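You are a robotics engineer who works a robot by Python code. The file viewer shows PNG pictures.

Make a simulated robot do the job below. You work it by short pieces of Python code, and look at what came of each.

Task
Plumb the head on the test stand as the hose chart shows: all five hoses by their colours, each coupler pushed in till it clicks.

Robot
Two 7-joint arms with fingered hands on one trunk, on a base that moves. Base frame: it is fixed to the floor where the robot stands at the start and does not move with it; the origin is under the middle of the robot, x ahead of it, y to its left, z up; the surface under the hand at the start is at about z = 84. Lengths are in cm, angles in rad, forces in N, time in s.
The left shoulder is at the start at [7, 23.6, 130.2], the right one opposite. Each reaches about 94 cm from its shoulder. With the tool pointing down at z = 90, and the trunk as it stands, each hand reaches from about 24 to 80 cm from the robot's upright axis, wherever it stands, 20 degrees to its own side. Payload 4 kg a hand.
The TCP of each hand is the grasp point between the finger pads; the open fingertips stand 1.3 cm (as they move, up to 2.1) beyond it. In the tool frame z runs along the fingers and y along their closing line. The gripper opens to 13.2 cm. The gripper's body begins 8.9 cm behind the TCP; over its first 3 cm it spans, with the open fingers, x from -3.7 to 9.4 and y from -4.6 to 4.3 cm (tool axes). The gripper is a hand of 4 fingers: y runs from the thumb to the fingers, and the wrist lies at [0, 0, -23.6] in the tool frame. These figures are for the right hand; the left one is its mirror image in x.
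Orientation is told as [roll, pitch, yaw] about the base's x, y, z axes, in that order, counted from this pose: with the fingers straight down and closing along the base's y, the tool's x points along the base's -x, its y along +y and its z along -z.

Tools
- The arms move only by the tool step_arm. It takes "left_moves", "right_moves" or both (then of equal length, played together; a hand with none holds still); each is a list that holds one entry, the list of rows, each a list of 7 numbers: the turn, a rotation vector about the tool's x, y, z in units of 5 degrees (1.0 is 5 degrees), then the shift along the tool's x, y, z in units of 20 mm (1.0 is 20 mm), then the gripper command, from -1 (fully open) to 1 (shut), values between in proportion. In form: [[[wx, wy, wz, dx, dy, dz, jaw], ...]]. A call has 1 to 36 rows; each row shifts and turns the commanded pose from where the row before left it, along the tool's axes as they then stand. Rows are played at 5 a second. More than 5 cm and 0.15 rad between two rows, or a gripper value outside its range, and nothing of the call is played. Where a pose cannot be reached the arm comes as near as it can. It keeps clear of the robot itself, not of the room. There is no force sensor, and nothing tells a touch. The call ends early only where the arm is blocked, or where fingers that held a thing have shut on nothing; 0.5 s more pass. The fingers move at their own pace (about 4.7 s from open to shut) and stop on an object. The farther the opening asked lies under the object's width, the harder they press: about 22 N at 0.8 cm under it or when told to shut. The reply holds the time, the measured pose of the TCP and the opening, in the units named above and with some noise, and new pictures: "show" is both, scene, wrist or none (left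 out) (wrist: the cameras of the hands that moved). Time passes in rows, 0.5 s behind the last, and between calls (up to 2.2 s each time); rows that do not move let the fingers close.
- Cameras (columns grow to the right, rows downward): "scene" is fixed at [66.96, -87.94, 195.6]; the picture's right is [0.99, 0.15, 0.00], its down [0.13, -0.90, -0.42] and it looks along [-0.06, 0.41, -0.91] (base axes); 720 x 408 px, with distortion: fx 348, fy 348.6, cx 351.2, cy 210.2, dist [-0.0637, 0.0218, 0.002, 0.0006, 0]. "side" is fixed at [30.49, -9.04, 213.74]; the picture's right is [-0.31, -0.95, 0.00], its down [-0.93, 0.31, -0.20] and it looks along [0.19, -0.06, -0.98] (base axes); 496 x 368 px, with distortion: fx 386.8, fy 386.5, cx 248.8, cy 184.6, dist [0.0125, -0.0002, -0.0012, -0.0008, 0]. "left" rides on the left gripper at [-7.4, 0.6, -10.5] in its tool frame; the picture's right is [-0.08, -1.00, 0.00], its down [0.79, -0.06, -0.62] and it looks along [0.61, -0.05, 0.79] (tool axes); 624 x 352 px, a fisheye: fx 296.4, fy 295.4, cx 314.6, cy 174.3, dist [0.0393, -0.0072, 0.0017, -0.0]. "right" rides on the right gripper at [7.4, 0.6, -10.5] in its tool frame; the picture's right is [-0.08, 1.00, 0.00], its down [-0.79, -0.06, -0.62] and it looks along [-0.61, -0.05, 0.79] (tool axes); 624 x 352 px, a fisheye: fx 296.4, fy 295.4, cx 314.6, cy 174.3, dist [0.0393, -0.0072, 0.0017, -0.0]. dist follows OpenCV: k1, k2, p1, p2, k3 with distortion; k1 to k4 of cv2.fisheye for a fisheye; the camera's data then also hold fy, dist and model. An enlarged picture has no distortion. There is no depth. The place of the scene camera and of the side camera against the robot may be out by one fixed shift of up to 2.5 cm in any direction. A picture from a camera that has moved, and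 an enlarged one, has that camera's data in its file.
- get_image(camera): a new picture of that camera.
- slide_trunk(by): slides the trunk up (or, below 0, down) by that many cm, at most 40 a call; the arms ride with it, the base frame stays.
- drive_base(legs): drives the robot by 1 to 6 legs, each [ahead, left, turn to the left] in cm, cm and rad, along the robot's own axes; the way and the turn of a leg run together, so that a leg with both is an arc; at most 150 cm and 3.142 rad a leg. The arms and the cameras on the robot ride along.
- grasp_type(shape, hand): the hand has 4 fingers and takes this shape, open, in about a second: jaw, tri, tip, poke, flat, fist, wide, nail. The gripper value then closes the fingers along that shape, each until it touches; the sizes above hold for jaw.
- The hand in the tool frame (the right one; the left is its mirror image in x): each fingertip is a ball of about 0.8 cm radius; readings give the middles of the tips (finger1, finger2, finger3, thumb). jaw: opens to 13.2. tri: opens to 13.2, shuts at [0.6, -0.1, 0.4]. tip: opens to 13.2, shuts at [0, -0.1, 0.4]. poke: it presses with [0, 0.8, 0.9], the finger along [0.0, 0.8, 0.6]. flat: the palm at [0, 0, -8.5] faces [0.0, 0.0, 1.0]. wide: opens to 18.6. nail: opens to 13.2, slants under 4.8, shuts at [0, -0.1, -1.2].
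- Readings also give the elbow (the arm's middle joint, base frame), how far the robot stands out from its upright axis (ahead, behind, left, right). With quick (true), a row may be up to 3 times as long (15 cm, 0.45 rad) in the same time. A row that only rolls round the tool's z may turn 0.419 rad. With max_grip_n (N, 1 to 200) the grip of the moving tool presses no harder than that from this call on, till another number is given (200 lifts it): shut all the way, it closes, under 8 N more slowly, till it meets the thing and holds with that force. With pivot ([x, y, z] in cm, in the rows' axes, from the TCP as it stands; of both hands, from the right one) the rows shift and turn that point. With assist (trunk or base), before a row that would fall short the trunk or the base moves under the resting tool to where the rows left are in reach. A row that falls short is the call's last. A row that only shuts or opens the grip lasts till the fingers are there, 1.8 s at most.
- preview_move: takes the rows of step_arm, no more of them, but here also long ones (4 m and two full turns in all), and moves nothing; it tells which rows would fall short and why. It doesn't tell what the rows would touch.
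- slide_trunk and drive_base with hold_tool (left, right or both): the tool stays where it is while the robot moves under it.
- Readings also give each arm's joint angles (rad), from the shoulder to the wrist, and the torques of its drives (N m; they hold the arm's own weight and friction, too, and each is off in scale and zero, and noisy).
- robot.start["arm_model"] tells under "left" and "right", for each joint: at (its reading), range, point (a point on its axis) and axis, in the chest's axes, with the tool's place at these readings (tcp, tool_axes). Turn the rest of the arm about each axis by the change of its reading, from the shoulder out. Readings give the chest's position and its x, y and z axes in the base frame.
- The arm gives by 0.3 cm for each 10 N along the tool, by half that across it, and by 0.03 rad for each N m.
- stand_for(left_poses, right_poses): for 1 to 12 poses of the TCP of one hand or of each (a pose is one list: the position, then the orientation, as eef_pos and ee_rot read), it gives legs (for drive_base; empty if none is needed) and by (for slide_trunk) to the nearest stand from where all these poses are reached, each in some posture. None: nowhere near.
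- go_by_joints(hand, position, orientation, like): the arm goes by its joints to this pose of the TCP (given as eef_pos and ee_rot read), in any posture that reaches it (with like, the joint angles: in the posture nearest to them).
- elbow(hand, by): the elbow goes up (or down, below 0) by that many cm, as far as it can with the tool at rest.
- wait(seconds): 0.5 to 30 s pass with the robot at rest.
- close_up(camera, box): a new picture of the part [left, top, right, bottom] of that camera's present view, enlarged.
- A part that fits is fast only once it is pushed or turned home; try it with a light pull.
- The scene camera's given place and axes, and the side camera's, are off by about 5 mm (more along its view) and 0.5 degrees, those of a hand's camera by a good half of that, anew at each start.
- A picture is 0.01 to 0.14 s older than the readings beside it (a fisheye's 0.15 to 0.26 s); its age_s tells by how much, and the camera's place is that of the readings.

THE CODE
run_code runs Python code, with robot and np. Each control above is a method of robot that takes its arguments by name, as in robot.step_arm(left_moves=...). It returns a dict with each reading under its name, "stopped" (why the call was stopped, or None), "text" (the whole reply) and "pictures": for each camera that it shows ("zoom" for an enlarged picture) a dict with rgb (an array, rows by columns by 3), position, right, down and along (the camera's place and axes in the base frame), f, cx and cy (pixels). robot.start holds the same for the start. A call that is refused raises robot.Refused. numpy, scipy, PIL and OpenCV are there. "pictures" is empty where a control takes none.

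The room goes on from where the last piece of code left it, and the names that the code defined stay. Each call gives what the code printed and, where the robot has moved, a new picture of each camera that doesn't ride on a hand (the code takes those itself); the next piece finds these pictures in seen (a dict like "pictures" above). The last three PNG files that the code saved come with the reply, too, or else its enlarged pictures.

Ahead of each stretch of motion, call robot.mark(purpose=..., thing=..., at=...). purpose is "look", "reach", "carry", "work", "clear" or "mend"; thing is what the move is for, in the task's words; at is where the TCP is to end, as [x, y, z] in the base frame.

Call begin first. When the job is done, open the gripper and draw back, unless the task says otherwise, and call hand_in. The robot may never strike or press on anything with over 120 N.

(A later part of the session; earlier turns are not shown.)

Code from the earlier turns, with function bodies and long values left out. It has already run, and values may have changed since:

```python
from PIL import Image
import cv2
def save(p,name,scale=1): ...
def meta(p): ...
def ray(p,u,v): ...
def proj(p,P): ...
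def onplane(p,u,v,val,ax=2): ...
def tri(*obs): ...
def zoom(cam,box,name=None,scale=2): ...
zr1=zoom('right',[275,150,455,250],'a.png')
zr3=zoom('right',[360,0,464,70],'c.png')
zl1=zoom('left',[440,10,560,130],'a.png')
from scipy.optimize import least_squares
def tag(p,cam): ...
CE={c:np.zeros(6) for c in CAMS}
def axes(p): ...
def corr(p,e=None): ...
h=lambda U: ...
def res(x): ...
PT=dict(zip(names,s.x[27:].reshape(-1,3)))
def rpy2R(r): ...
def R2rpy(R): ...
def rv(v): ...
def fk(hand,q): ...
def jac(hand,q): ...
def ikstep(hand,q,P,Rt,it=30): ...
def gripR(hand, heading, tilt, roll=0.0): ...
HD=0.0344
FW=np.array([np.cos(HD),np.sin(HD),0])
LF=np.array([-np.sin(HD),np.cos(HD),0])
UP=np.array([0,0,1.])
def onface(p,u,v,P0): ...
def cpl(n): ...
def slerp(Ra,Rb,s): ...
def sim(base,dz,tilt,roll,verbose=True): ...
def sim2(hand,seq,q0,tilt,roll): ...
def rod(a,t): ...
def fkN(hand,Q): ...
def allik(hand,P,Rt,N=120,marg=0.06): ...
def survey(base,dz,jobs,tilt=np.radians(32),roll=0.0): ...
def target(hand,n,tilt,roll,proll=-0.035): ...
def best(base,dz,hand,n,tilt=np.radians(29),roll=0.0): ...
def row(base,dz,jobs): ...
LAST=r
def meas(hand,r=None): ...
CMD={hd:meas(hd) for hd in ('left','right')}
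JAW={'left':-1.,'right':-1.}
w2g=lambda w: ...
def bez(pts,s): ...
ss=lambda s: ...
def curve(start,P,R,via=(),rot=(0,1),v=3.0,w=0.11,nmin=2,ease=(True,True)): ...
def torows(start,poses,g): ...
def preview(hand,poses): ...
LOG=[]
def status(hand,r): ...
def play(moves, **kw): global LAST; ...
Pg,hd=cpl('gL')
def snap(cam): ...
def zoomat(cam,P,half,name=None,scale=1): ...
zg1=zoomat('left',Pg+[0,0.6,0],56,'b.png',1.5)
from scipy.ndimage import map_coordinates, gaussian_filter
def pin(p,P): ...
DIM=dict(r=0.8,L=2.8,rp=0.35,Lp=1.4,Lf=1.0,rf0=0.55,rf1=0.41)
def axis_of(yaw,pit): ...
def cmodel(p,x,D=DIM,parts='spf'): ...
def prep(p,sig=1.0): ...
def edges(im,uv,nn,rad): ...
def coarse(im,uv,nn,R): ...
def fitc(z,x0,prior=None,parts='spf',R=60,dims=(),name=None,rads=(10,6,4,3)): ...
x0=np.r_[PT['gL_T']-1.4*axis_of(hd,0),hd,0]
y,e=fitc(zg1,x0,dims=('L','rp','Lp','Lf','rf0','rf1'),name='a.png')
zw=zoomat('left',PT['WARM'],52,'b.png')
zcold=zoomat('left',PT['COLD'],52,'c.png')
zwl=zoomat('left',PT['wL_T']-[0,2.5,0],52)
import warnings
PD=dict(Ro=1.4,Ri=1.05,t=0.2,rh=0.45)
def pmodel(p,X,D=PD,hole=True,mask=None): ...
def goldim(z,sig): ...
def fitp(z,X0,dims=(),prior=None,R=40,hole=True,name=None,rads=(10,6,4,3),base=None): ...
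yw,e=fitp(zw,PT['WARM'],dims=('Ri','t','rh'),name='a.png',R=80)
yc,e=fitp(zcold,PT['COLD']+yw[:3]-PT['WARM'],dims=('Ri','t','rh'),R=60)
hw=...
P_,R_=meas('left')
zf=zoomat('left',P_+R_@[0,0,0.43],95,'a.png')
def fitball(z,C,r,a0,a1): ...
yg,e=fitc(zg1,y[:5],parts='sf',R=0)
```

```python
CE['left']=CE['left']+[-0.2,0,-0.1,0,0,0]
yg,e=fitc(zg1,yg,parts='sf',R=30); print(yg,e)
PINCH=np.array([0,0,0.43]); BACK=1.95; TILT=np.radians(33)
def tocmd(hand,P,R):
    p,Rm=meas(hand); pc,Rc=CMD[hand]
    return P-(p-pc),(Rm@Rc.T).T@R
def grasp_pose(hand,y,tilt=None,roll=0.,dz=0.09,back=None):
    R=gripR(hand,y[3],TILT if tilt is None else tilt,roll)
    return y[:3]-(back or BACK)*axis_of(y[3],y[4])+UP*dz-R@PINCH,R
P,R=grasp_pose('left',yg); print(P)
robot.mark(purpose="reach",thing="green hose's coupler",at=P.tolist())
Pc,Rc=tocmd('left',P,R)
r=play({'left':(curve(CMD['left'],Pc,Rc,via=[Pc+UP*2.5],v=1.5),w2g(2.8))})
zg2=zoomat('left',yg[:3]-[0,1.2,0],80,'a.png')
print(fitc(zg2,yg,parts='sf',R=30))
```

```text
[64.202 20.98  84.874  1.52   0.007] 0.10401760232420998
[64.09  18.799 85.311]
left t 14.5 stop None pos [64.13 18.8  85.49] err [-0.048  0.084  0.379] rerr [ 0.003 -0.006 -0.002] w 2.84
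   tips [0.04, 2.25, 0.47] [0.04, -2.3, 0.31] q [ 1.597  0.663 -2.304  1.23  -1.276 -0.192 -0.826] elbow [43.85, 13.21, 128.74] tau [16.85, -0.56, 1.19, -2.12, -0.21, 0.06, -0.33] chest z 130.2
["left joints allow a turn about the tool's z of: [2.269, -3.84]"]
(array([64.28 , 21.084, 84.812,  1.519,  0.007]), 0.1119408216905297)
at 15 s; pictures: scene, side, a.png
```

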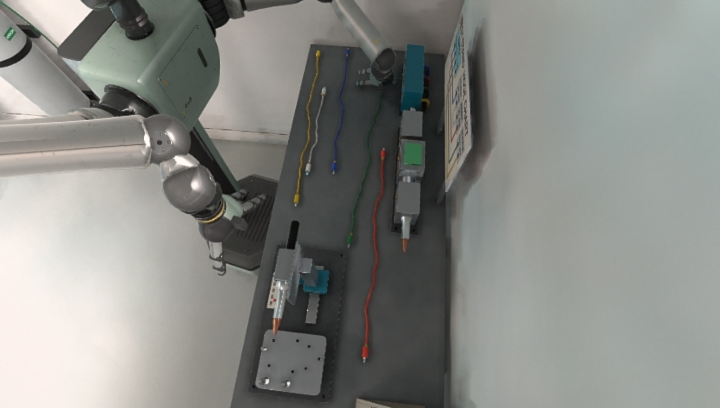

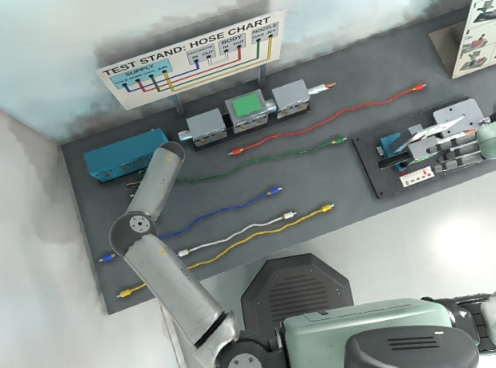

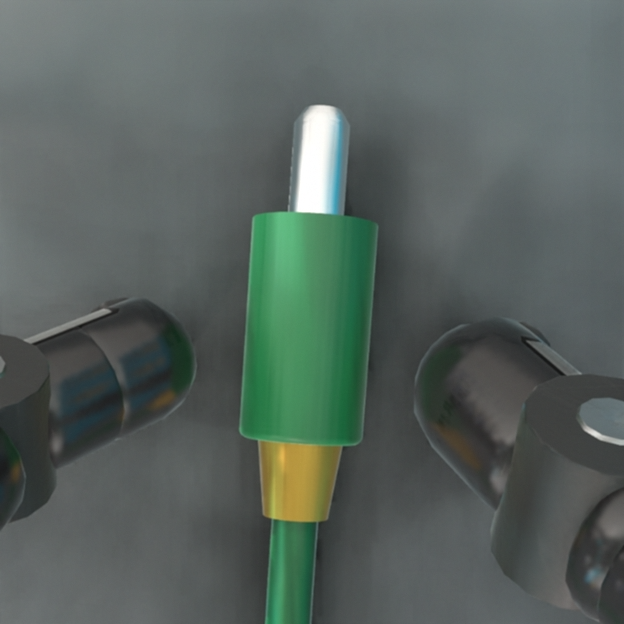

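```python
Pc,Rc=CMD['left']; Pn=Pc+0.12*axis_of(yg[3],0)+UP*0.04
r=play({'left':([(Pn,Rc)]*2,[JAW['left'],1.0])})
def intool(hand,y,z=None):
    P,R=z['tool'] if z else meas(hand); return R.T@(y[:3]-P),R.T@axis_of(y[3],y[4])
def fromtool(hand,o,a):
    P,R=meas(hand); b=R@a; return np.r_[P+R@o,np.arctan2(b[1],b[0]),np.arcsin(b[2])]
def describe(o,a):
    d=PINCH-o; s=-d@a; print('  pinch from front %.2f off-axis'%s,d+s*a,'tilt %.1f yaw %.1f'%(np.degrees(np.arcsin(a[2])),np.degrees(np.arcsin(a[1]))))
zg3=zoomat('left',yg[:3]-[0,1.2,0],80,'a.png')
y,e=fitc(zg3,yg,parts='sf',R=30); print(y,e); HELD={'left':intool('left',y)}; describe(*HELD['left'])
```

```text
left t 16.4 stop None pos [64.18 18.87 85.38] err [-0.004  0.034  0.229] rerr [ 0.003 -0.007 -0.001] w 0.97
   tips [-0.04, 1.15, 0.52] [0.0, -1.48, 0.26] q [ 1.599  0.668 -2.304  1.232 -1.274 -0.194 -0.829] elbow [43.45, 13.22, 128.82] tau [15.52, -0.62, 1.35, -2.4, -0.71, 0.12, -0.36] chest z 130.1
["left joints allow a turn about the tool's z of: [2.269, -3.84]"]
[64.516 21.046 84.784  1.495  0.005] 0.18559904846213926
  pinch from front 1.96 off-axis [-0.138  0.175 -0.204] tilt 32.9 yaw -1.6
at 16 s; pictures: scene, side, a.png
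```

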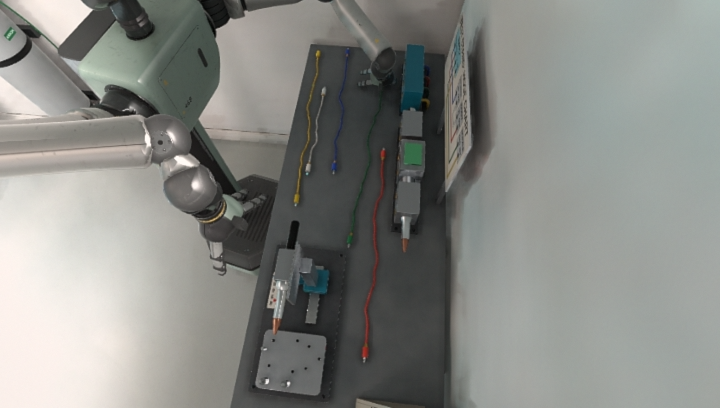

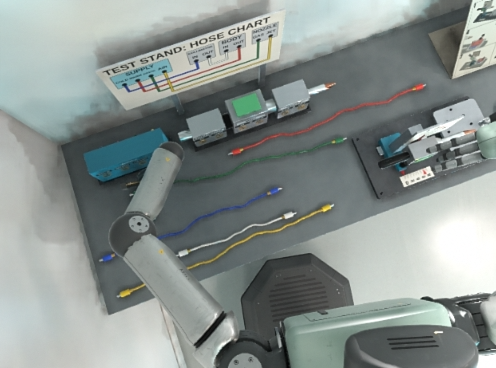

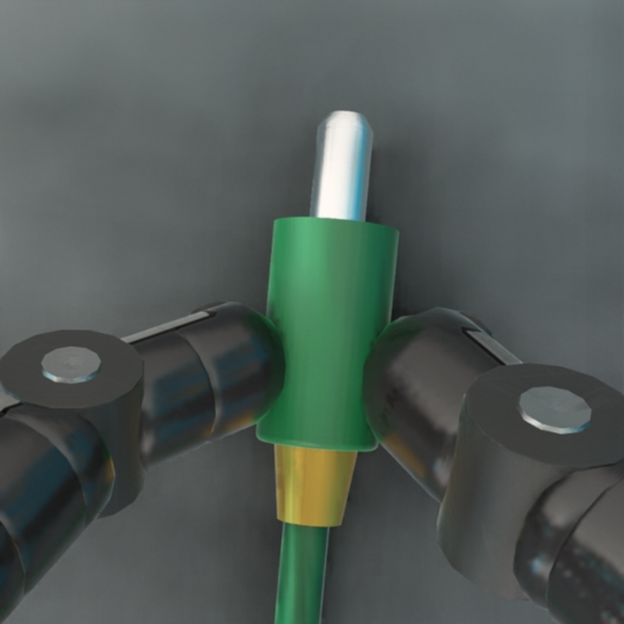

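```python
W_,_=fitp(zw,PT['WARM'],R=80,hole=False); print(W_)
PORT={n:PT[n]+[0.15,0.1,-0.25] for n in ['CIN','COUT','BIN','BOUT','GAS','JET']}
PORT.update(WARM=W_,COLD=W_+6*LF,ARGON=W_-6*LF,AIR=W_-12*LF)
def align(a,b):
    c=np.cross(a,b); s=np.linalg.norm(c); return rv(c/s*np.arctan2(s,a@b)) if s>1e-9 else np.eye(3)
def insert_pose(hand,X,gap,roll=0.):
    # gap: sleeve front to the port's face
    o,a=HELD[hand]; R=gripR(hand,HD,np.arcsin(a[2]),roll); R=align(R@a,FW)@R
    return X-FW*gap-R@o,R
P,R=insert_pose('left',PORT['ARGON'],2.4); Pc,Rc=tocmd('left',P,R); P0=CMD['left'][0]
robot.mark(purpose="carry",thing="green hose's coupler to ARGON",at=(P+2.4*FW).tolist())
path=curve(CMD['left'],Pc,Rc,via=[P0+UP*5.5,Pc-FW*4+UP*0.5],rot=(0.08,0.92),v=1.5,w=0.12); print(len(path))
r=play({'left':(path,None)})
def look_port(hand,port,name='a.png',half=85,fitport=True,Rc=30):
    x=fromtool(hand,*HELD[hand]); z=zoomat(hand,x[:3]+0.15*(PORT[port]-x[:3])-0.6*FW,half)
    y,e=fitc(z,x,parts='sf',R=Rc,name=name); HELD[hand]=intool(hand,y); describe(*HELD[hand])
    if fitport: X,e2=fitp(z,PORT[port],R=40,hole=False,name=name,base=name)
    else: X,e2=PORT[port],0
    a=axis_of(y[3],y[4]); B=np.stack([FW,LF,UP])
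    print('  port',X,'fit %.2f %.2f'%(e,e2),'front-port',B@(y[:3]-X),'tip-port',B@(y[:3]+1.4*a-X),'yaw %.1f pitch %.1f'%(np.degrees(y[3]-HD),np.degrees(y[4])))
    return z,y,X
z1,y,X=look_port('left','ARGON')
zs=zoomat('scene',PORT['ARGON']-FW*3,60,'b.png')
```

```text
[71.959 20.282 90.561]
18
left t 20.5 stop None pos [67.52 14.23 90.96] err [-0.054 -0.033  0.021] rerr [-0.002  0.001 -0.002] w 0.96
   tips [-0.04, 1.15, 0.52] [0.0, -1.48, 0.26] q [ 1.681  1.286 -2.107  1.763 -0.667 -0.386 -2.569] elbow [29.69, 28.69, 130.08] tau [12.63, -2.39, 5.76, -1.15, 0.77, -0.62, -0.35] chest z 130.2
["left joints allow a turn about the tool's z of: [0.524, -5.585]"]
  pinch from front 1.92 off-axis [-0.244  0.08  -0.389] tilt 31.9 yaw -0.7
  port [72.269 14.318 90.523] fit 0.43 0.40 front-port [-2.591  0.023 -0.368] tip-port [-1.191  0.042 -0.355] yaw 0.8 pitch 0.5
at 20 s; pictures: scene, side, a.png, b.png
```

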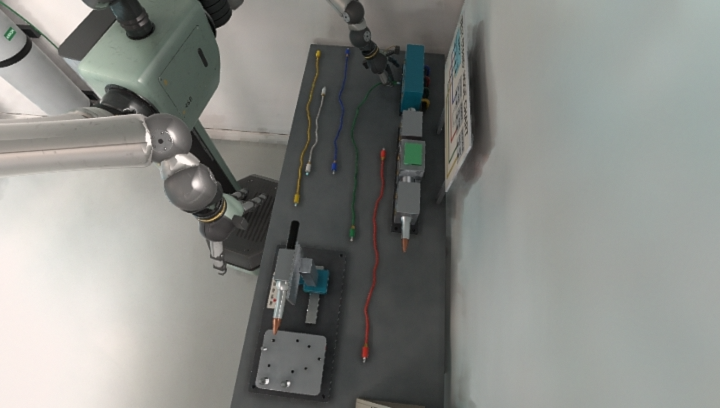

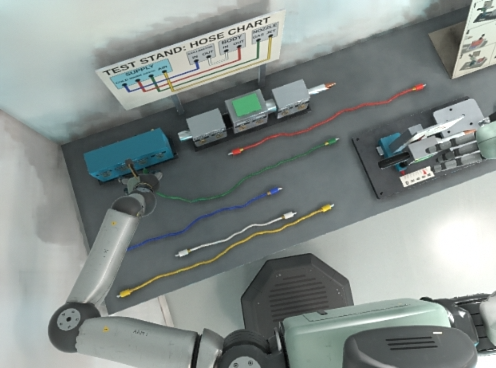

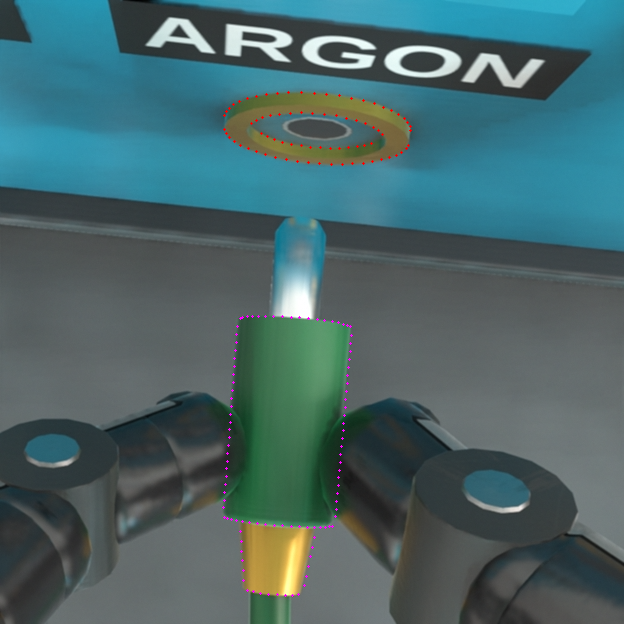

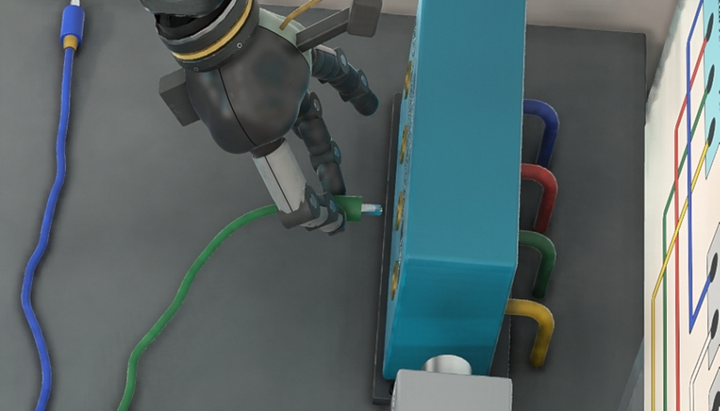

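```python
def cmodel(p,x,D=DIM,parts='sf'):
    O_=x[:3]; a=axis_of(x[3],x[4]); c=p['position']-O_; n=c-(c@a)*a; d=np.linalg.norm(n); n/=d; b=np.cross(a,n)
    segs=[]
    def side(s0,s1,r0,r1,k):
        s=np.linspace(s0,s1,k)[:,None]; r=np.linspace(r0,r1,k)[:,None]
        for sg in (1,-1): segs.append(O_+s*a+r*(r/d*n+sg*np.sqrt(np.clip(1-(r/d)**2,0,1))*b))
    def arc(s,r,k,m=1.25):
        t=np.linspace(-m,m,k)[:,None]; segs.append(O_+s*a+r*(np.cos(t)*n+np.sin(t)*b))
    if 'h' in parts: side(-1.05,-.08,D['r'],D['r'],16)
    else: side(-D['L']+.12,-.1,D['r'],D['r'],24)
    if 'i' not in parts: arc(0,D['r'],18,1.1)
    arc(-D['L'],D['r'],18,1.0)
    if 'p' in parts: arc(D['Lp'],0.2,5,.9)
    if 'f' in parts:
        k=(D['rf1']-D['rf0']); side(-D['L']-.2*D['Lf'],-D['L']-.9*D['Lf'],D['rf0']+.2*k,D['rf0']+.9*k,10); arc(-D['L']-D['Lf'],D['rf1'],10,1.0)
    uv=[pin(p,s) for s in segs]; nn=[]
    for u in uv:
        t=np.gradient(u,axis=0); t/=np.linalg.norm(t,axis=1)[:,None]; nn.append(np.c_[-t[:,1],t[:,0]])
    return np.vstack(uv),np.vstack(nn)
y3,e=fitc(zg3,[64.516,21.046,84.784,1.495,0.005],parts='hf',R=0); print('at grasp',y3,e); describe(*intool('left',y3,zg3))
for half in (62,75,):
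    za=zoomat('left',y[:3]-1.3*FW,half); ya,e=fitc(za,y,parts='hf',R=0,name='a.png' if half==62 else None); print(ya,e); describe(*intool('left',ya))
zb=zoomat('left',X,52); print(fitp(zb,X,R=10,hole=False,name='b.png'),fitp(zb,X,R=10,hole=False,dims=('t','Ri')))
print(meta(za)['position'],meta(z1)['position'],meta(z1)['age_s'])
```

```text
at grasp [64.516 21.046 84.787  1.495  0.006] 0.13382693132799406
  pinch from front 1.96 off-axis [-0.137  0.175 -0.203] tilt 32.8 yaw -1.6
[69.675 14.273 90.188  0.053  0.014] 0.4680482342150807
  pinch from front 1.92 off-axis [-0.229  0.07  -0.372] tilt 31.6 yaw -0.4
[69.678 14.255 90.167  0.048  0.012] 0.47775522754186595
  pinch from front 1.92 off-axis [-0.24   0.077 -0.386] tilt 31.7 yaw -0.8
(array([72.267, 14.319, 90.525]), 0.6789891302125504) (array([72.321, 14.309, 90.388,  0.153,  0.945]), 0.19897059880323037)
[ 68.08  15.   103.95] [ 68.08  15.   103.95] 0.191
at 20 s; pictures: a.png, b.png
```

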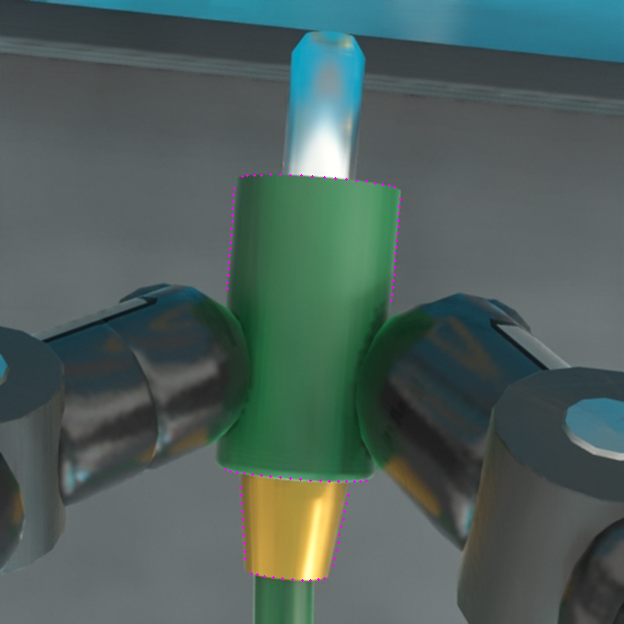

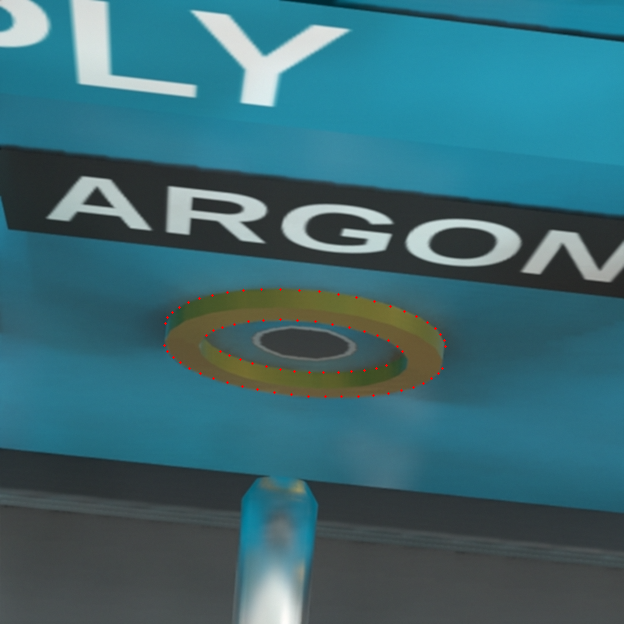

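```python
PD.update(Ro=1.252,Ri=0.945,t=0.152)
a_,_=fitp(zw,W_,R=0,hole=False); b_,_=fitp(zcold,W_+6*LF,R=10,hole=False); print(a_,b_,np.linalg.norm(a_-b_))
print(fitc(za,ya,parts='hf',R=0,dims=('L','Lf','rf0','rf1')),DIM)
print(fitc(zg3,y3,parts='hf',R=0,dims=('L','Lf','rf0','rf1')))
X,_=fitp(zb,X,R=0,hole=False)
def crop(z,P,half,sc):
    u,v=pin(corr(z),P)[0]; u0,v0=int(u-half),int(v-half)
    return np.array(Image.fromarray(z['rgb']).crop((u0,v0,u0+2*half,v0+2*half)).resize((2*half*sc,2*half*sc),Image.BICUBIC)),u0,v0
def fixed_check(y,X,name='a.png',half=45,sc=6):
    out=[]
    for cam,hf in (('scene',60),('side',41)):
        z=zoomat(cam,X-FW*1.5,hf); im,u0,v0=crop(z,X-FW*1.3,half,sc); p=corr(z); a=axis_of(y[3],y[4])
        t=np.linspace(0,2*np.pi,24,endpoint=False)[:,None]
        pts=np.vstack([pin(p,X-0.08*FW+1.25*(np.cos(t)*LF+np.sin(t)*UP)),cmodel(p,y,DIM,'hp')[0],pin(p,y[:3]+np.linspace(0,1.4,5)[:,None]*a)])
        for u,v in pts: cv2.circle(im,(int((u-u0+.5)*sc),int((v-v0+.5)*sc)),1,(255,0,255),-1)
        out.append(im)
    save(np.hstack(out),name)
fixed_check(ya,X)
```

```text
[72.041 20.287 90.455] [71.855 26.325 90.415] 6.040830505842011
(array([69.73 , 14.244, 89.92 ,  0.047,  0.041,  2.845,  1.064,  0.556,
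        0.42 ]), 0.17338238392707173) {'r': 0.8054399999999999, 'L': 2.783802, 'rp': 0.35237999999999997, 'Lp': 1.3994519999999997, 'Lf': 1.0168679999999999, 'rf0': 0.5617944, 'rf1': 0.42587639999999993}
(array([64.519, 21.046, 84.757,  1.495, -0.002,  2.792,  1.013,  0.555,
        0.424]), 0.06454598696456243)
at 20 s; pictures: a.png
```

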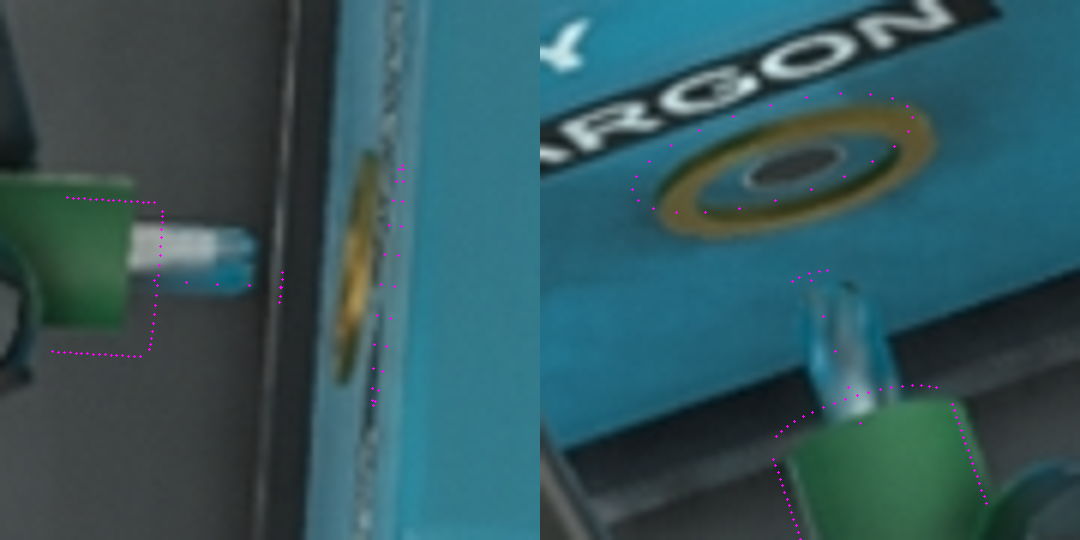

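```python
for k in ('Ro','Ri','t'): PD[k]*=0.995
DIM.update(L=2.79,Lf=1.013)
def fitc2(z,x,parts='hf',R=30,name=None):
    y,e=fitc(z,x,parts=parts,R=R)
    pr=lambda y: np.r_[(y[5:]-[DIM['r'],DIM['rf0'],DIM['rf1']])/0.03]
    y,e=fitc(z,y,parts=parts,R=0,dims=('r','rf0','rf1'),prior=pr,name=name,rads=(5,4,3))
    return y[:5],e
ya,e=fitc2(za,ya,R=0); print(ya,e); X,_=fitp(zb,X,R=0,hole=False); print(X)
HELD['left']=intool('left',ya); describe(*HELD['left']); PORT['ARGON']=X
Pa,R=insert_pose('left',X,1.7); Pb,_=insert_pose('left',X,0.55)
Pa,Rc=tocmd('left',Pa,R); Pb,_=tocmd('left',Pb,R); print(Pb-CMD['left'][0])
robot.mark(purpose="work",thing="green hose's coupler into ARGON",at=(Pb+0.55*FW).tolist())
path=curve(CMD['left'],Pa,Rc,v=0.5,ease=(True,False))+curve((Pa,Rc),Pb,Rc,v=0.4,ease=(False,True))
r=play({'left':(path,None)})
def check(hand,port,name='a.png',parts='hf'):
    x=fromtool(hand,*HELD[hand]); z=zoomat(hand,x[:3]-1.0*FW,68,name)
    y,e=fitc2(z,x,parts=parts,R=24); o,a=intool(hand,y); describe(o,a); B=np.stack([FW,LF,UP])
    print('  fit %.2f'%e,'front-port',B@(y[:3]-PORT[port]),'yaw %.1f pitch %.1f'%(np.degrees(y[3]-HD),np.degrees(y[4])))
    return y
def fixed_view(X,name='b.png',half=60,sc=3):
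    out=[]
    for cam,hf in (('scene',60),('side',41)):
        z=zoomat(cam,X-FW*1.5,hf); out.append(crop(z,X-FW*1.8,half,sc)[0])
    save(np.hstack(out),name)
y=check('left','ARGON'); fixed_view(X)
```

```text
[69.677 14.262 90.186  0.045  0.009] 0.21887718476196696
[72.298 14.314 90.46 ]
  pinch from front 1.92 off-axis [-0.228  0.064 -0.364] tilt 31.9 yaw -0.9
[2.077 0.051 0.295]
left t 22.8 stop None pos [69.29 14.31 91.38] err [-0.362 -0.004  0.146] rerr [ 0.001  0.007 -0.003] w 0.94
   tips [-0.01, 0.99, 0.49] [0.0, -1.48, 0.26] q [ 1.677  1.234 -2.093  1.688 -0.691 -0.337 -2.574] elbow [31.3, 27.89, 129.87] tau [15.85, -2.9, 7.54, -3.01, 1.63, -1.25, -0.32] chest z 130.09
["left joints allow a turn about the tool's z of: [0.524, -5.76]"]
  pinch from front 1.83 off-axis [-0.316  0.133 -0.507] tilt 31.6 yaw -1.4
  fit 0.20 front-port [-0.952 -0.042 -0.046] yaw -0.5 pitch -0.0
at 23 s; pictures: scene, side, a.png, b.png
```

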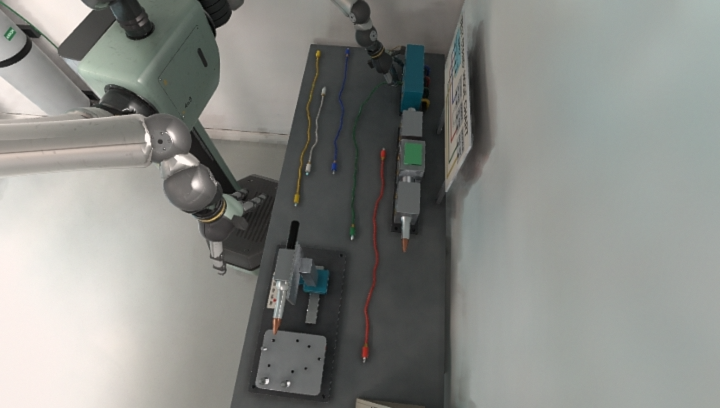

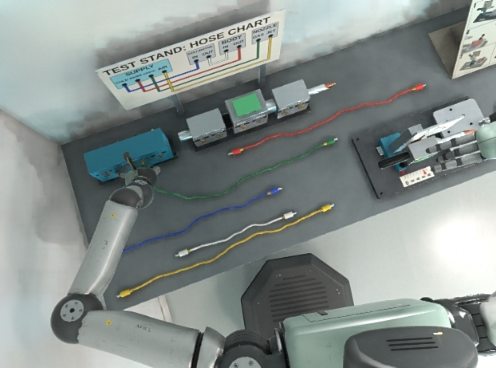

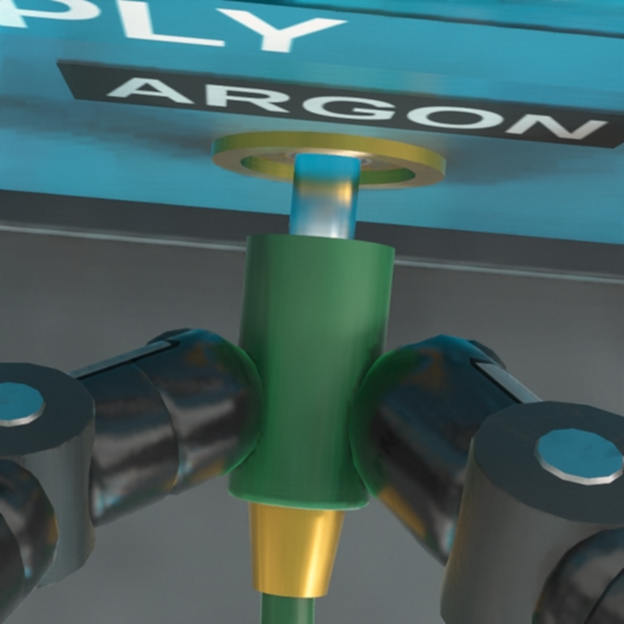

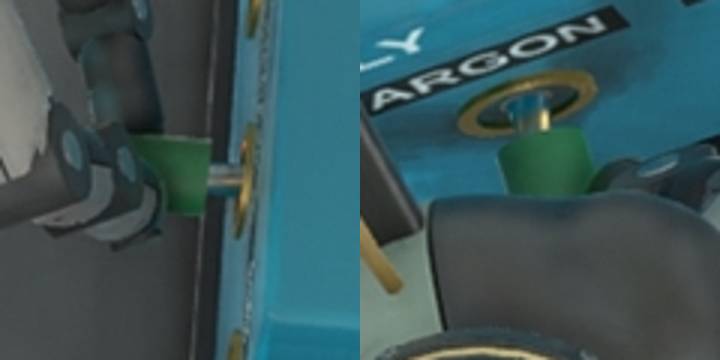

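```python
def force(hand,r1,r0):
    J,_,_,_=jac(hand,r1[hand+'_joint angles']); A=np.array(r1['chest axes']).T
    d=np.array(r1[hand+'_joint torques'])-np.array(r0[hand+'_joint torques']); w=1/np.array([1,1,.7,.7,.2,.2,.2])
    F=np.linalg.lstsq((J[:3].T/100)*w[:,None],d*w,rcond=None)[0]; return A@F, d-J[:3].T/100@F
print(force('left',LOG[-1][1],LOG[-2][1]))
print(force('left',LOG[1][1],LOG[0][1]))
zq=zoomat('left',PORT['ARGON']+10*LF-FW*1+UP*2.5,70,'a.png')
zq=zoomat('scene',PORT['ARGON']+5*LF-FW*2,60); save(crop(zq,PORT['ARGON']+5*LF-FW*2,130,3)[0],'b.png')
```

```text
(array([3.375, 1.127, 2.371]), array([ 0.722, -0.48 , -0.172, -0.531, -0.043,  0.089,  0.03 ]))
(array([-0.058,  1.067, -7.58 ]), array([ 1.74 ,  1.168, -0.779,  0.156,  0.101,  0.159, -0.07 ]))
at 23 s; pictures: a.png, b.png
```

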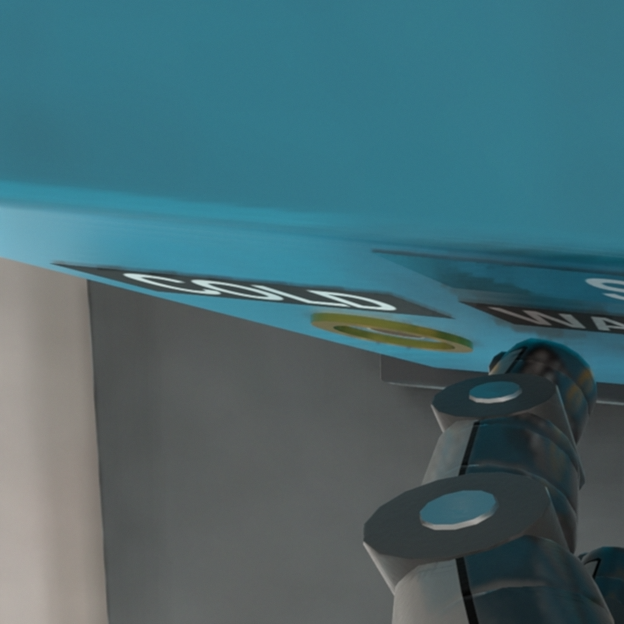

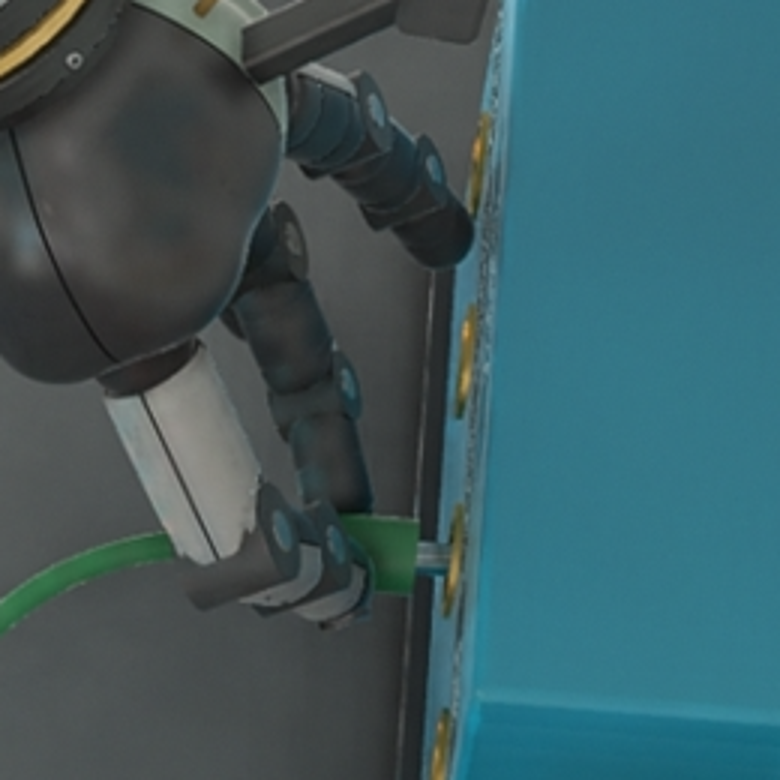

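```python
def shift(pose,d=(0,0,0),yaw=0.,pitch=0.):
    P,R=pose; c=P+R@PINCH+d[0]*FW+d[1]*LF+d[2]*UP; R2=rv(UP*yaw)@rv(-LF*pitch)@R
    return c-R2@PINCH,R2
c0=CMD['left']; FREE=LOG[-2][1]
path=[shift(c0,(0.15,-0.02,-0.15)),shift(c0,(0.4,-0.04,-0.26),0.005),shift(c0,(0.65,-0.04,-0.28),0.015),shift(c0,(0.9,-0.04,-0.3),0.027),shift(c0,(1.05,-0.04,-0.3),0.035)]
r=play({'left':(path,None)}); print(force('left',r,FREE)[0])
y=check('left','ARGON'); fixed_view(X)
```

```text
left t 24.1 stop None pos [69.7  14.29 91.13] err [-1.003 -0.012  0.196] rerr [ 0.005  0.007 -0.005] w 0.98
   tips [-0.01, 0.99, 0.49] [0.0, -1.48, 0.26] q [ 1.663  1.203 -2.087  1.658 -0.698 -0.347 -2.536] elbow [31.97, 26.8, 129.85] tau [17.88, -4.09, 9.68, -6.47, 3.77, -2.5, -0.19] chest z 130.13
["left joints allow a turn about the tool's z of: [0.524, -5.76]"]
[17.356  2.661 -3.347]
  pinch from front 1.76 off-axis [-0.293  0.069 -0.544] tilt 28.0 yaw -2.4
  fit 0.20 front-port [-0.581  0.026 -0.204] yaw 0.3 pitch 3.6
at 24 s; pictures: scene, side, a.png, b.png
```

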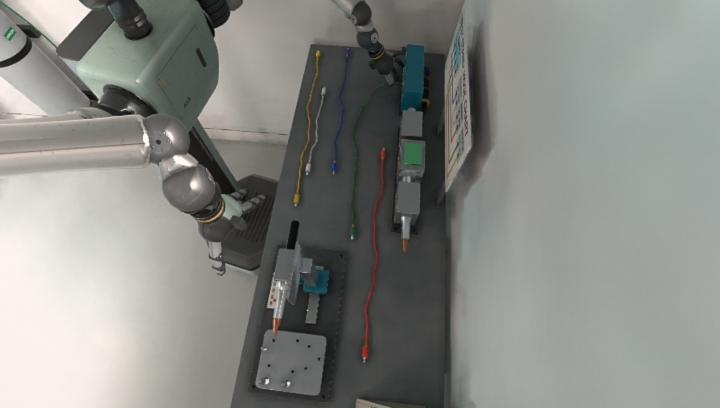

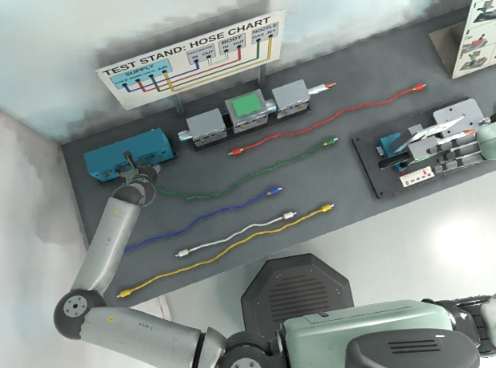

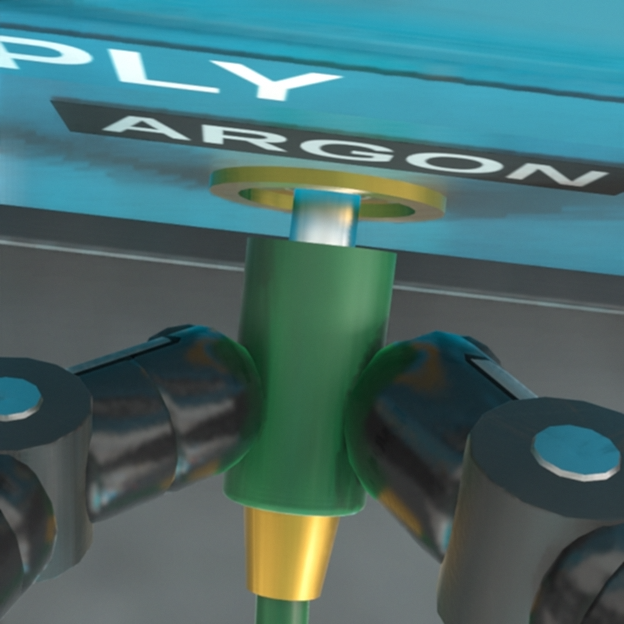

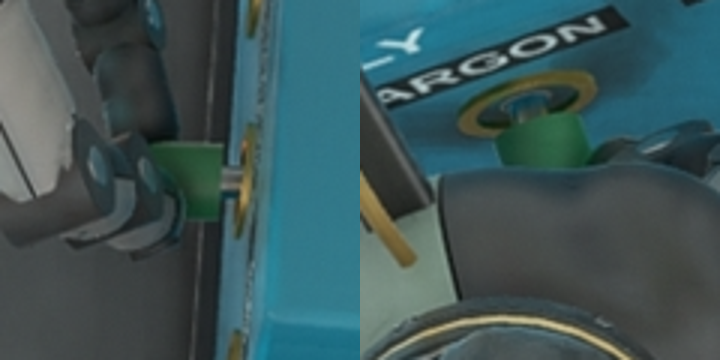

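```python
c0=CMD['left']
path=[shift(c0,(0.03,0,0.12)),shift(c0,(0.1,0,0.22)),shift(c0,(0.25,0,0.24))]
r=play({'left':(path,None)}); print(force('left',r,FREE)[0])
y=check('left','ARGON'); fixed_view(X)
```

```text
left t 25.1 stop None pos [69.99 14.34 91.33] err [-0.963  0.03   0.156] rerr [0.002 0.008 0.005] w 0.97
   tips [-0.01, 0.99, 0.49] [0.0, -1.48, 0.26] q [ 1.663  1.194 -2.082  1.649 -0.709 -0.344 -2.522] elbow [32.21, 26.95, 129.9] tau [19.83, -3.57, 10.98, -6.94, 3.94, -3.12, -0.76] chest z 130.12
["left joints allow a turn about the tool's z of: [0.524, -5.76]"]
[16.473  4.094  1.314]
  pinch from front 1.78 off-axis [-0.328  0.189 -0.539] tilt 30.5 yaw -2.8
  fit 0.25 front-port [-0.288 -0.047 -0.096] yaw 0.6 pitch 1.1
at 25 s; pictures: scene, side, a.png, b.png
```

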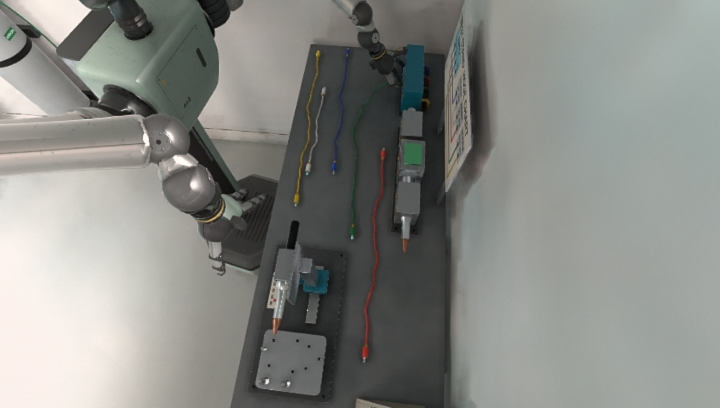

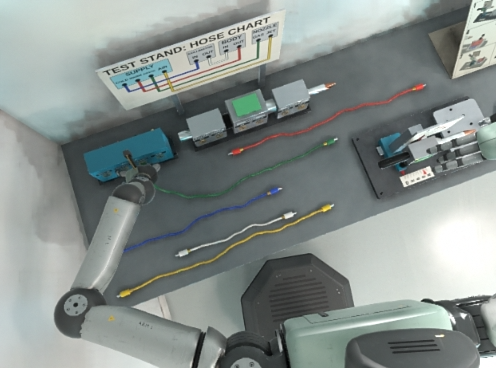

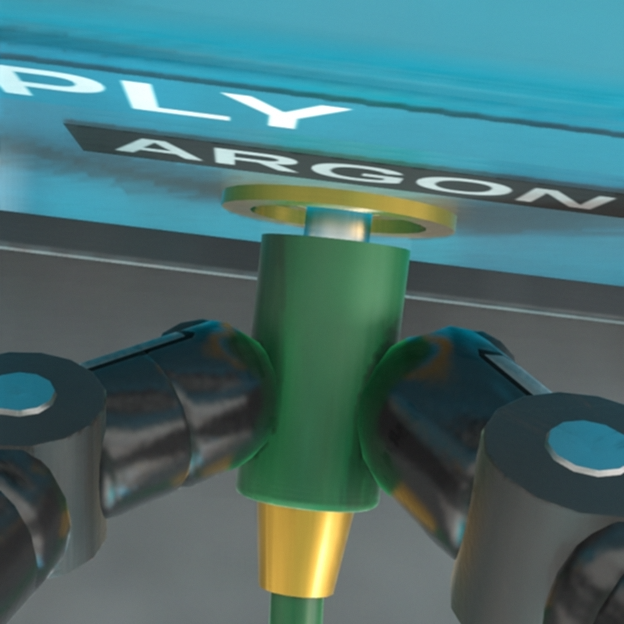

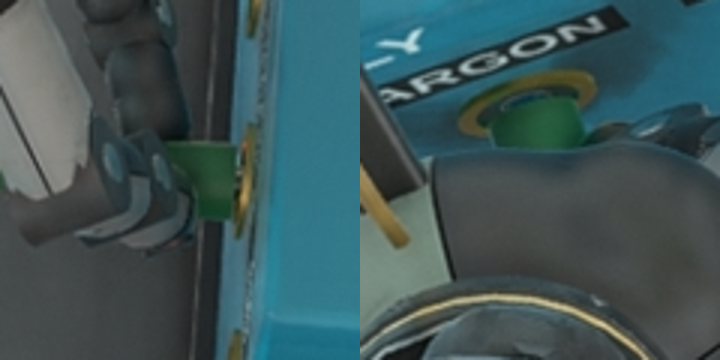

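```python
c0=CMD['left']
path=[shift(c0,(0.08,0,0.0),0.025,0.005),shift(c0,(0.24,0,0.0),0.045,0.012),shift(c0,(0.42,0,0.0),0.055,0.02)]
r=play({'left':(path,None)}); print(force('left',r,FREE)[0])
y=check('left','ARGON'); fixed_view(X)
```

```text
left t 25.9 stop None pos [70.32 14.2  91.21] err [-1.047 -0.112  0.041] rerr [ 0.006  0.012 -0.   ] w 0.99
   tips [-0.08, 1.12, 0.44] [-0.09, -1.38, 0.3] q [ 1.653  1.18  -2.075  1.651 -0.716 -0.386 -2.468] elbow [32.51, 26.58, 129.97] tau [19.53, -3.9, 10.49, -6.88, 4.14, -2.87, -0.35] chest z 130.13
["left joints allow a turn about the tool's z of: [0.698, -5.76]"]
[18.502  3.264 -1.325]
  pinch from front 1.87 off-axis [ 0.043 -0.033  0.073] tilt 28.9 yaw -3.5
  fit 0.28 front-port [0.11  0.102 0.587] yaw 2.7 pitch 3.5
at 26 s; pictures: scene, side, a.png, b.png
```

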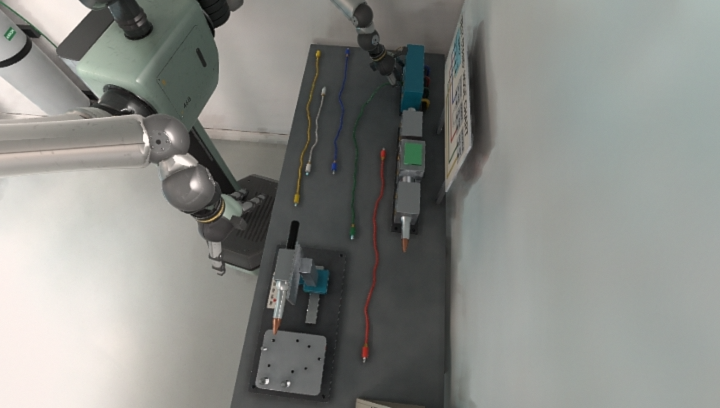

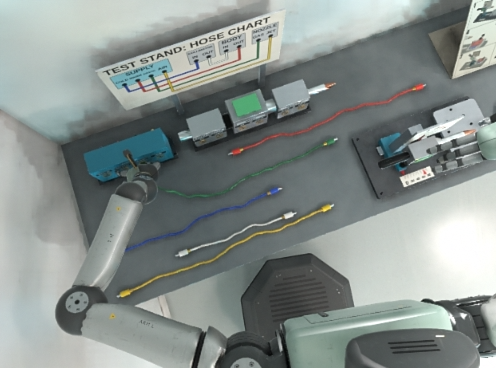

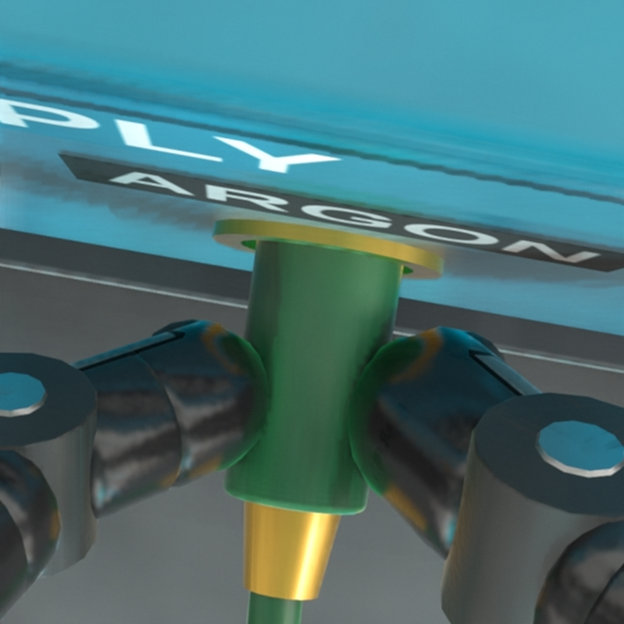

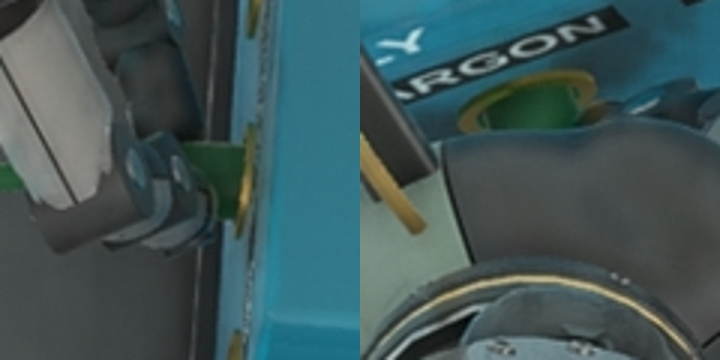

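```python
def ringtop(z,X0):
    p=corr(z); im=goldim(z,1.0); t=np.linspace(-1.3,1.3,40)[:,None]
    def mod(d):
        segs=[pin(p,X0+d[0]*FW+d[1]*LF+s*FW+PD['Ro']*(np.cos(t)*UP+np.sin(t)*LF)) for s in (0,)]
        uv=np.vstack(segs); tt=np.vstack([np.gradient(u,axis=0) for u in segs]); tt/=np.linalg.norm(tt,axis=1)[:,None]
        return uv,np.c_[-tt[:,1],tt[:,0]]
    g0=im[...,0]; bs=(-1e9,None)
    for a in np.arange(-.5,.5,.01):
        for b in np.arange(-.3,.31,.05):
            u1=mod([a-.06,b])[0];u2=mod([a+.06,b])[0]
            sc=np.minimum(map_coordinates(g0,u1.T[::-1],order=1)-map_coordinates(g0,u2.T[::-1],order=1),60).sum()
            if sc>bs[0]: bs=(sc,np.array([a,b]))
    d=bs[1]
    for rad in (7,4,3):
        uv,nn=mod(d); E,g=edges(im,uv,nn,rad); d=least_squares(lambda d:np.r_[((mod(d)[0]-E)*nn).sum(1),d[1]*5],d,loss='soft_l1').x
    return X0+d[0]*FW+d[1]*LF
def seat(hand,port,name='a.png'):
    x=fromtool(hand,*HELD[hand]); z=zoomat(hand,x[:3]-1.2*FW,68); X=ringtop(z,PORT[port])
    pr=lambda y:[(y[2]-X[2])*200,y[4]*40]
    y,e=fitc(z,x,parts='hfi',R=24,prior=pr); B=np.stack([FW,LF,UP]); P,R=meas(hand)
    print('  seat: fit %.2f'%e,'front-face',B@(y[:3]-X),'yaw %.1f pitch %.1f'%(np.degrees(y[3]-HD),np.degrees(y[4])),'ring shift',B@(X-PORT[port]),'pinch',B@(P+R@PINCH-X),'idle gap %.2f'%((X-P-R@np.array(LAST[hand+'_fingertips'][0]))@FW-0.8))
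    if name: save(z['rgb'][130:560,100:530],name)
    return float((X-y[:3])@FW)
seat('left','ARGON',None)
```

```text
seat: fit 0.61 front-face [ 0.012 -0.026 -0.001] yaw 2.0 pitch 1.7 ring shift [0.035 0.042 0.   ] pinch [-1.786 -0.06   0.387] idle gap -0.12
at 26 s; pictures: 106_zoom.png
```

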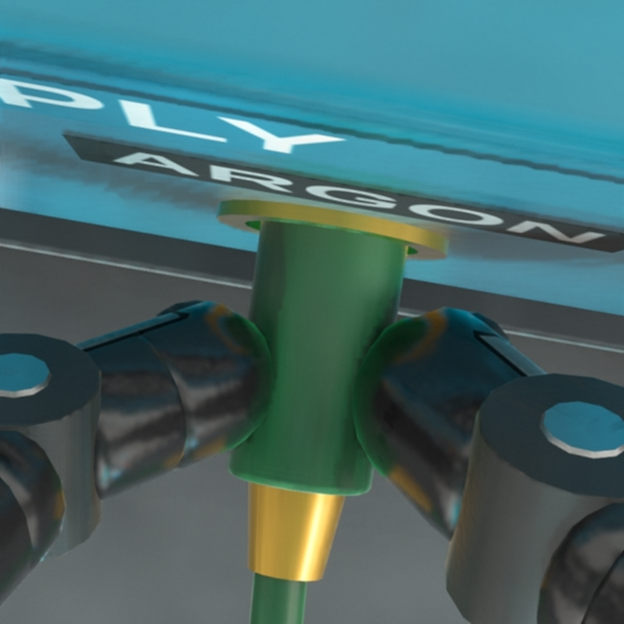

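```python
print(LAST['left_fingertips'])
c0=CMD['left']
robot.mark(purpose="work",thing="green hose's coupler: light pull at ARGON",at=meas('left')[0].tolist())
path=[shift(c0,(-0.5,0,0.03),-0.01),shift(c0,(-1.05,0,0.06),-0.025),shift(c0,(-1.5,0,0.08),-0.03)]
r=play({'left':(path,None)}); print(force('left',r,FREE)[0])
seat('left','ARGON'); print(LAST['left_fingertips'])
```

```text
[[-2.32, 7.76, 0.42], [-0.08, 1.12, 0.44], [2.32, 7.69, 0.45], [-0.09, -1.38, 0.3]]
left t 26.9 stop None pos [70.27 14.36 91.38] err [0.403 0.093 0.131] rerr [ 0.001 -0.006  0.006] w 0.91
   tips [0.02, 1.07, 0.47] [0.0, -1.5, 0.33] q [ 1.656  1.218 -2.073  1.691 -0.688 -0.401 -2.501] elbow [31.87, 27.25, 129.96] tau [12.23, -0.81, 4.8, 0.4, -0.14, -0.22, -0.43] chest z 130.14
["left joints allow a turn about the tool's z of: [0.524, -5.585]"]
[-6.924 -0.203  3.832]
  seat: fit 0.57 front-face [ 0.034  0.003 -0.001] yaw 1.3 pitch 2.0 ring shift [-0.049  0.01   0.   ] pinch [-1.74   0.127  0.561] idle gap -0.33
[[-2.32, 7.76, 0.42], [0.02, 1.07, 0.47], [2.32, 7.69, 0.45], [0.0, -1.5, 0.33]]
at 27 s; pictures: scene, side, a.png
```

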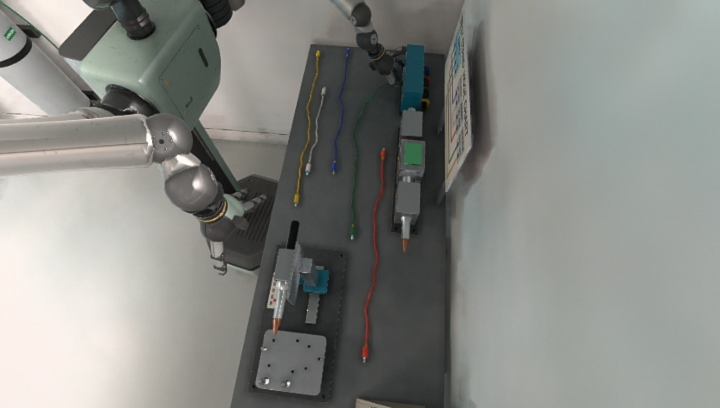

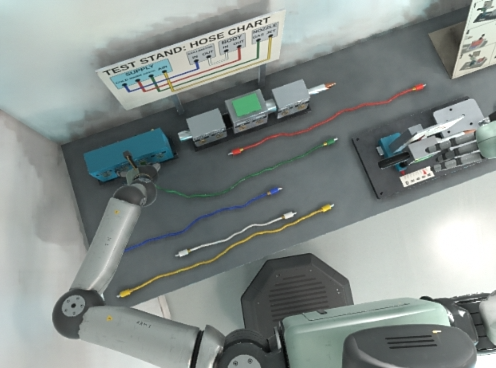

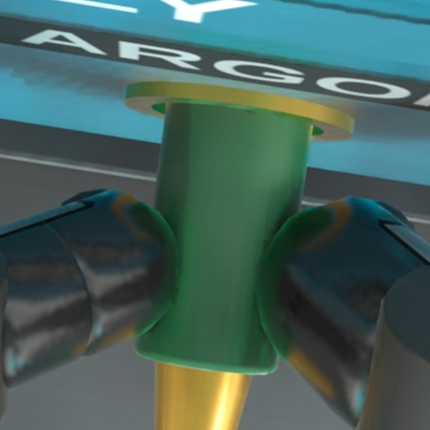

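```python
for c,r in LOG:
    P,R=meas('left',r); t=np.array(r['left_fingertips']); print(r['time'],r['left_width'],t[0],t[2],'rear z %.2f'%(P+R@t[2])[2],'front gap %.2f'%((PORT['ARGON']-P-R@t[0])@FW-.8))
zq=zoomat('scene',PORT['ARGON']+5*LF-FW*2,60); save(crop(zq,PORT['ARGON']+5*LF-FW*2,130,2)[0],'b.png')
```

```text
12.7 3.64 [-2.26  9.73 -0.64] [ 2.34  9.75 -0.8 ] rear z 90.59 front gap 17.16
14.5 2.84 [-2.28 10.16 -1.2 ] [ 2.26 10.21 -1.21] rear z 85.23 front gap 17.24
16.4 0.97 [-2.26  9.32 -0.41] [ 2.27  9.42 -0.62] rear z 84.62 front gap 16.31
20.5 0.96 [-2.26  7.75  0.4 ] [2.32 7.69 0.45] rear z 89.30 front gap 2.06
22.8 0.94 [-2.32  7.76  0.42] [2.32 7.69 0.45] rear z 89.81 front gap 0.13
24.1 0.98 [-2.32  7.76  0.42] [2.32 7.69 0.45] rear z 89.59 front gap -0.02
25.1 0.97 [-2.32  7.76  0.42] [2.32 7.69 0.45] rear z 89.77 front gap -0.23
25.9 0.99 [-2.32  7.76  0.42] [2.32 7.69 0.45] rear z 89.66 front gap -0.15
26.9 0.91 [-2.32  7.76  0.42] [2.32 7.69 0.45] rear z 89.74 front gap -0.28
at 27 s; pictures: b.png
```

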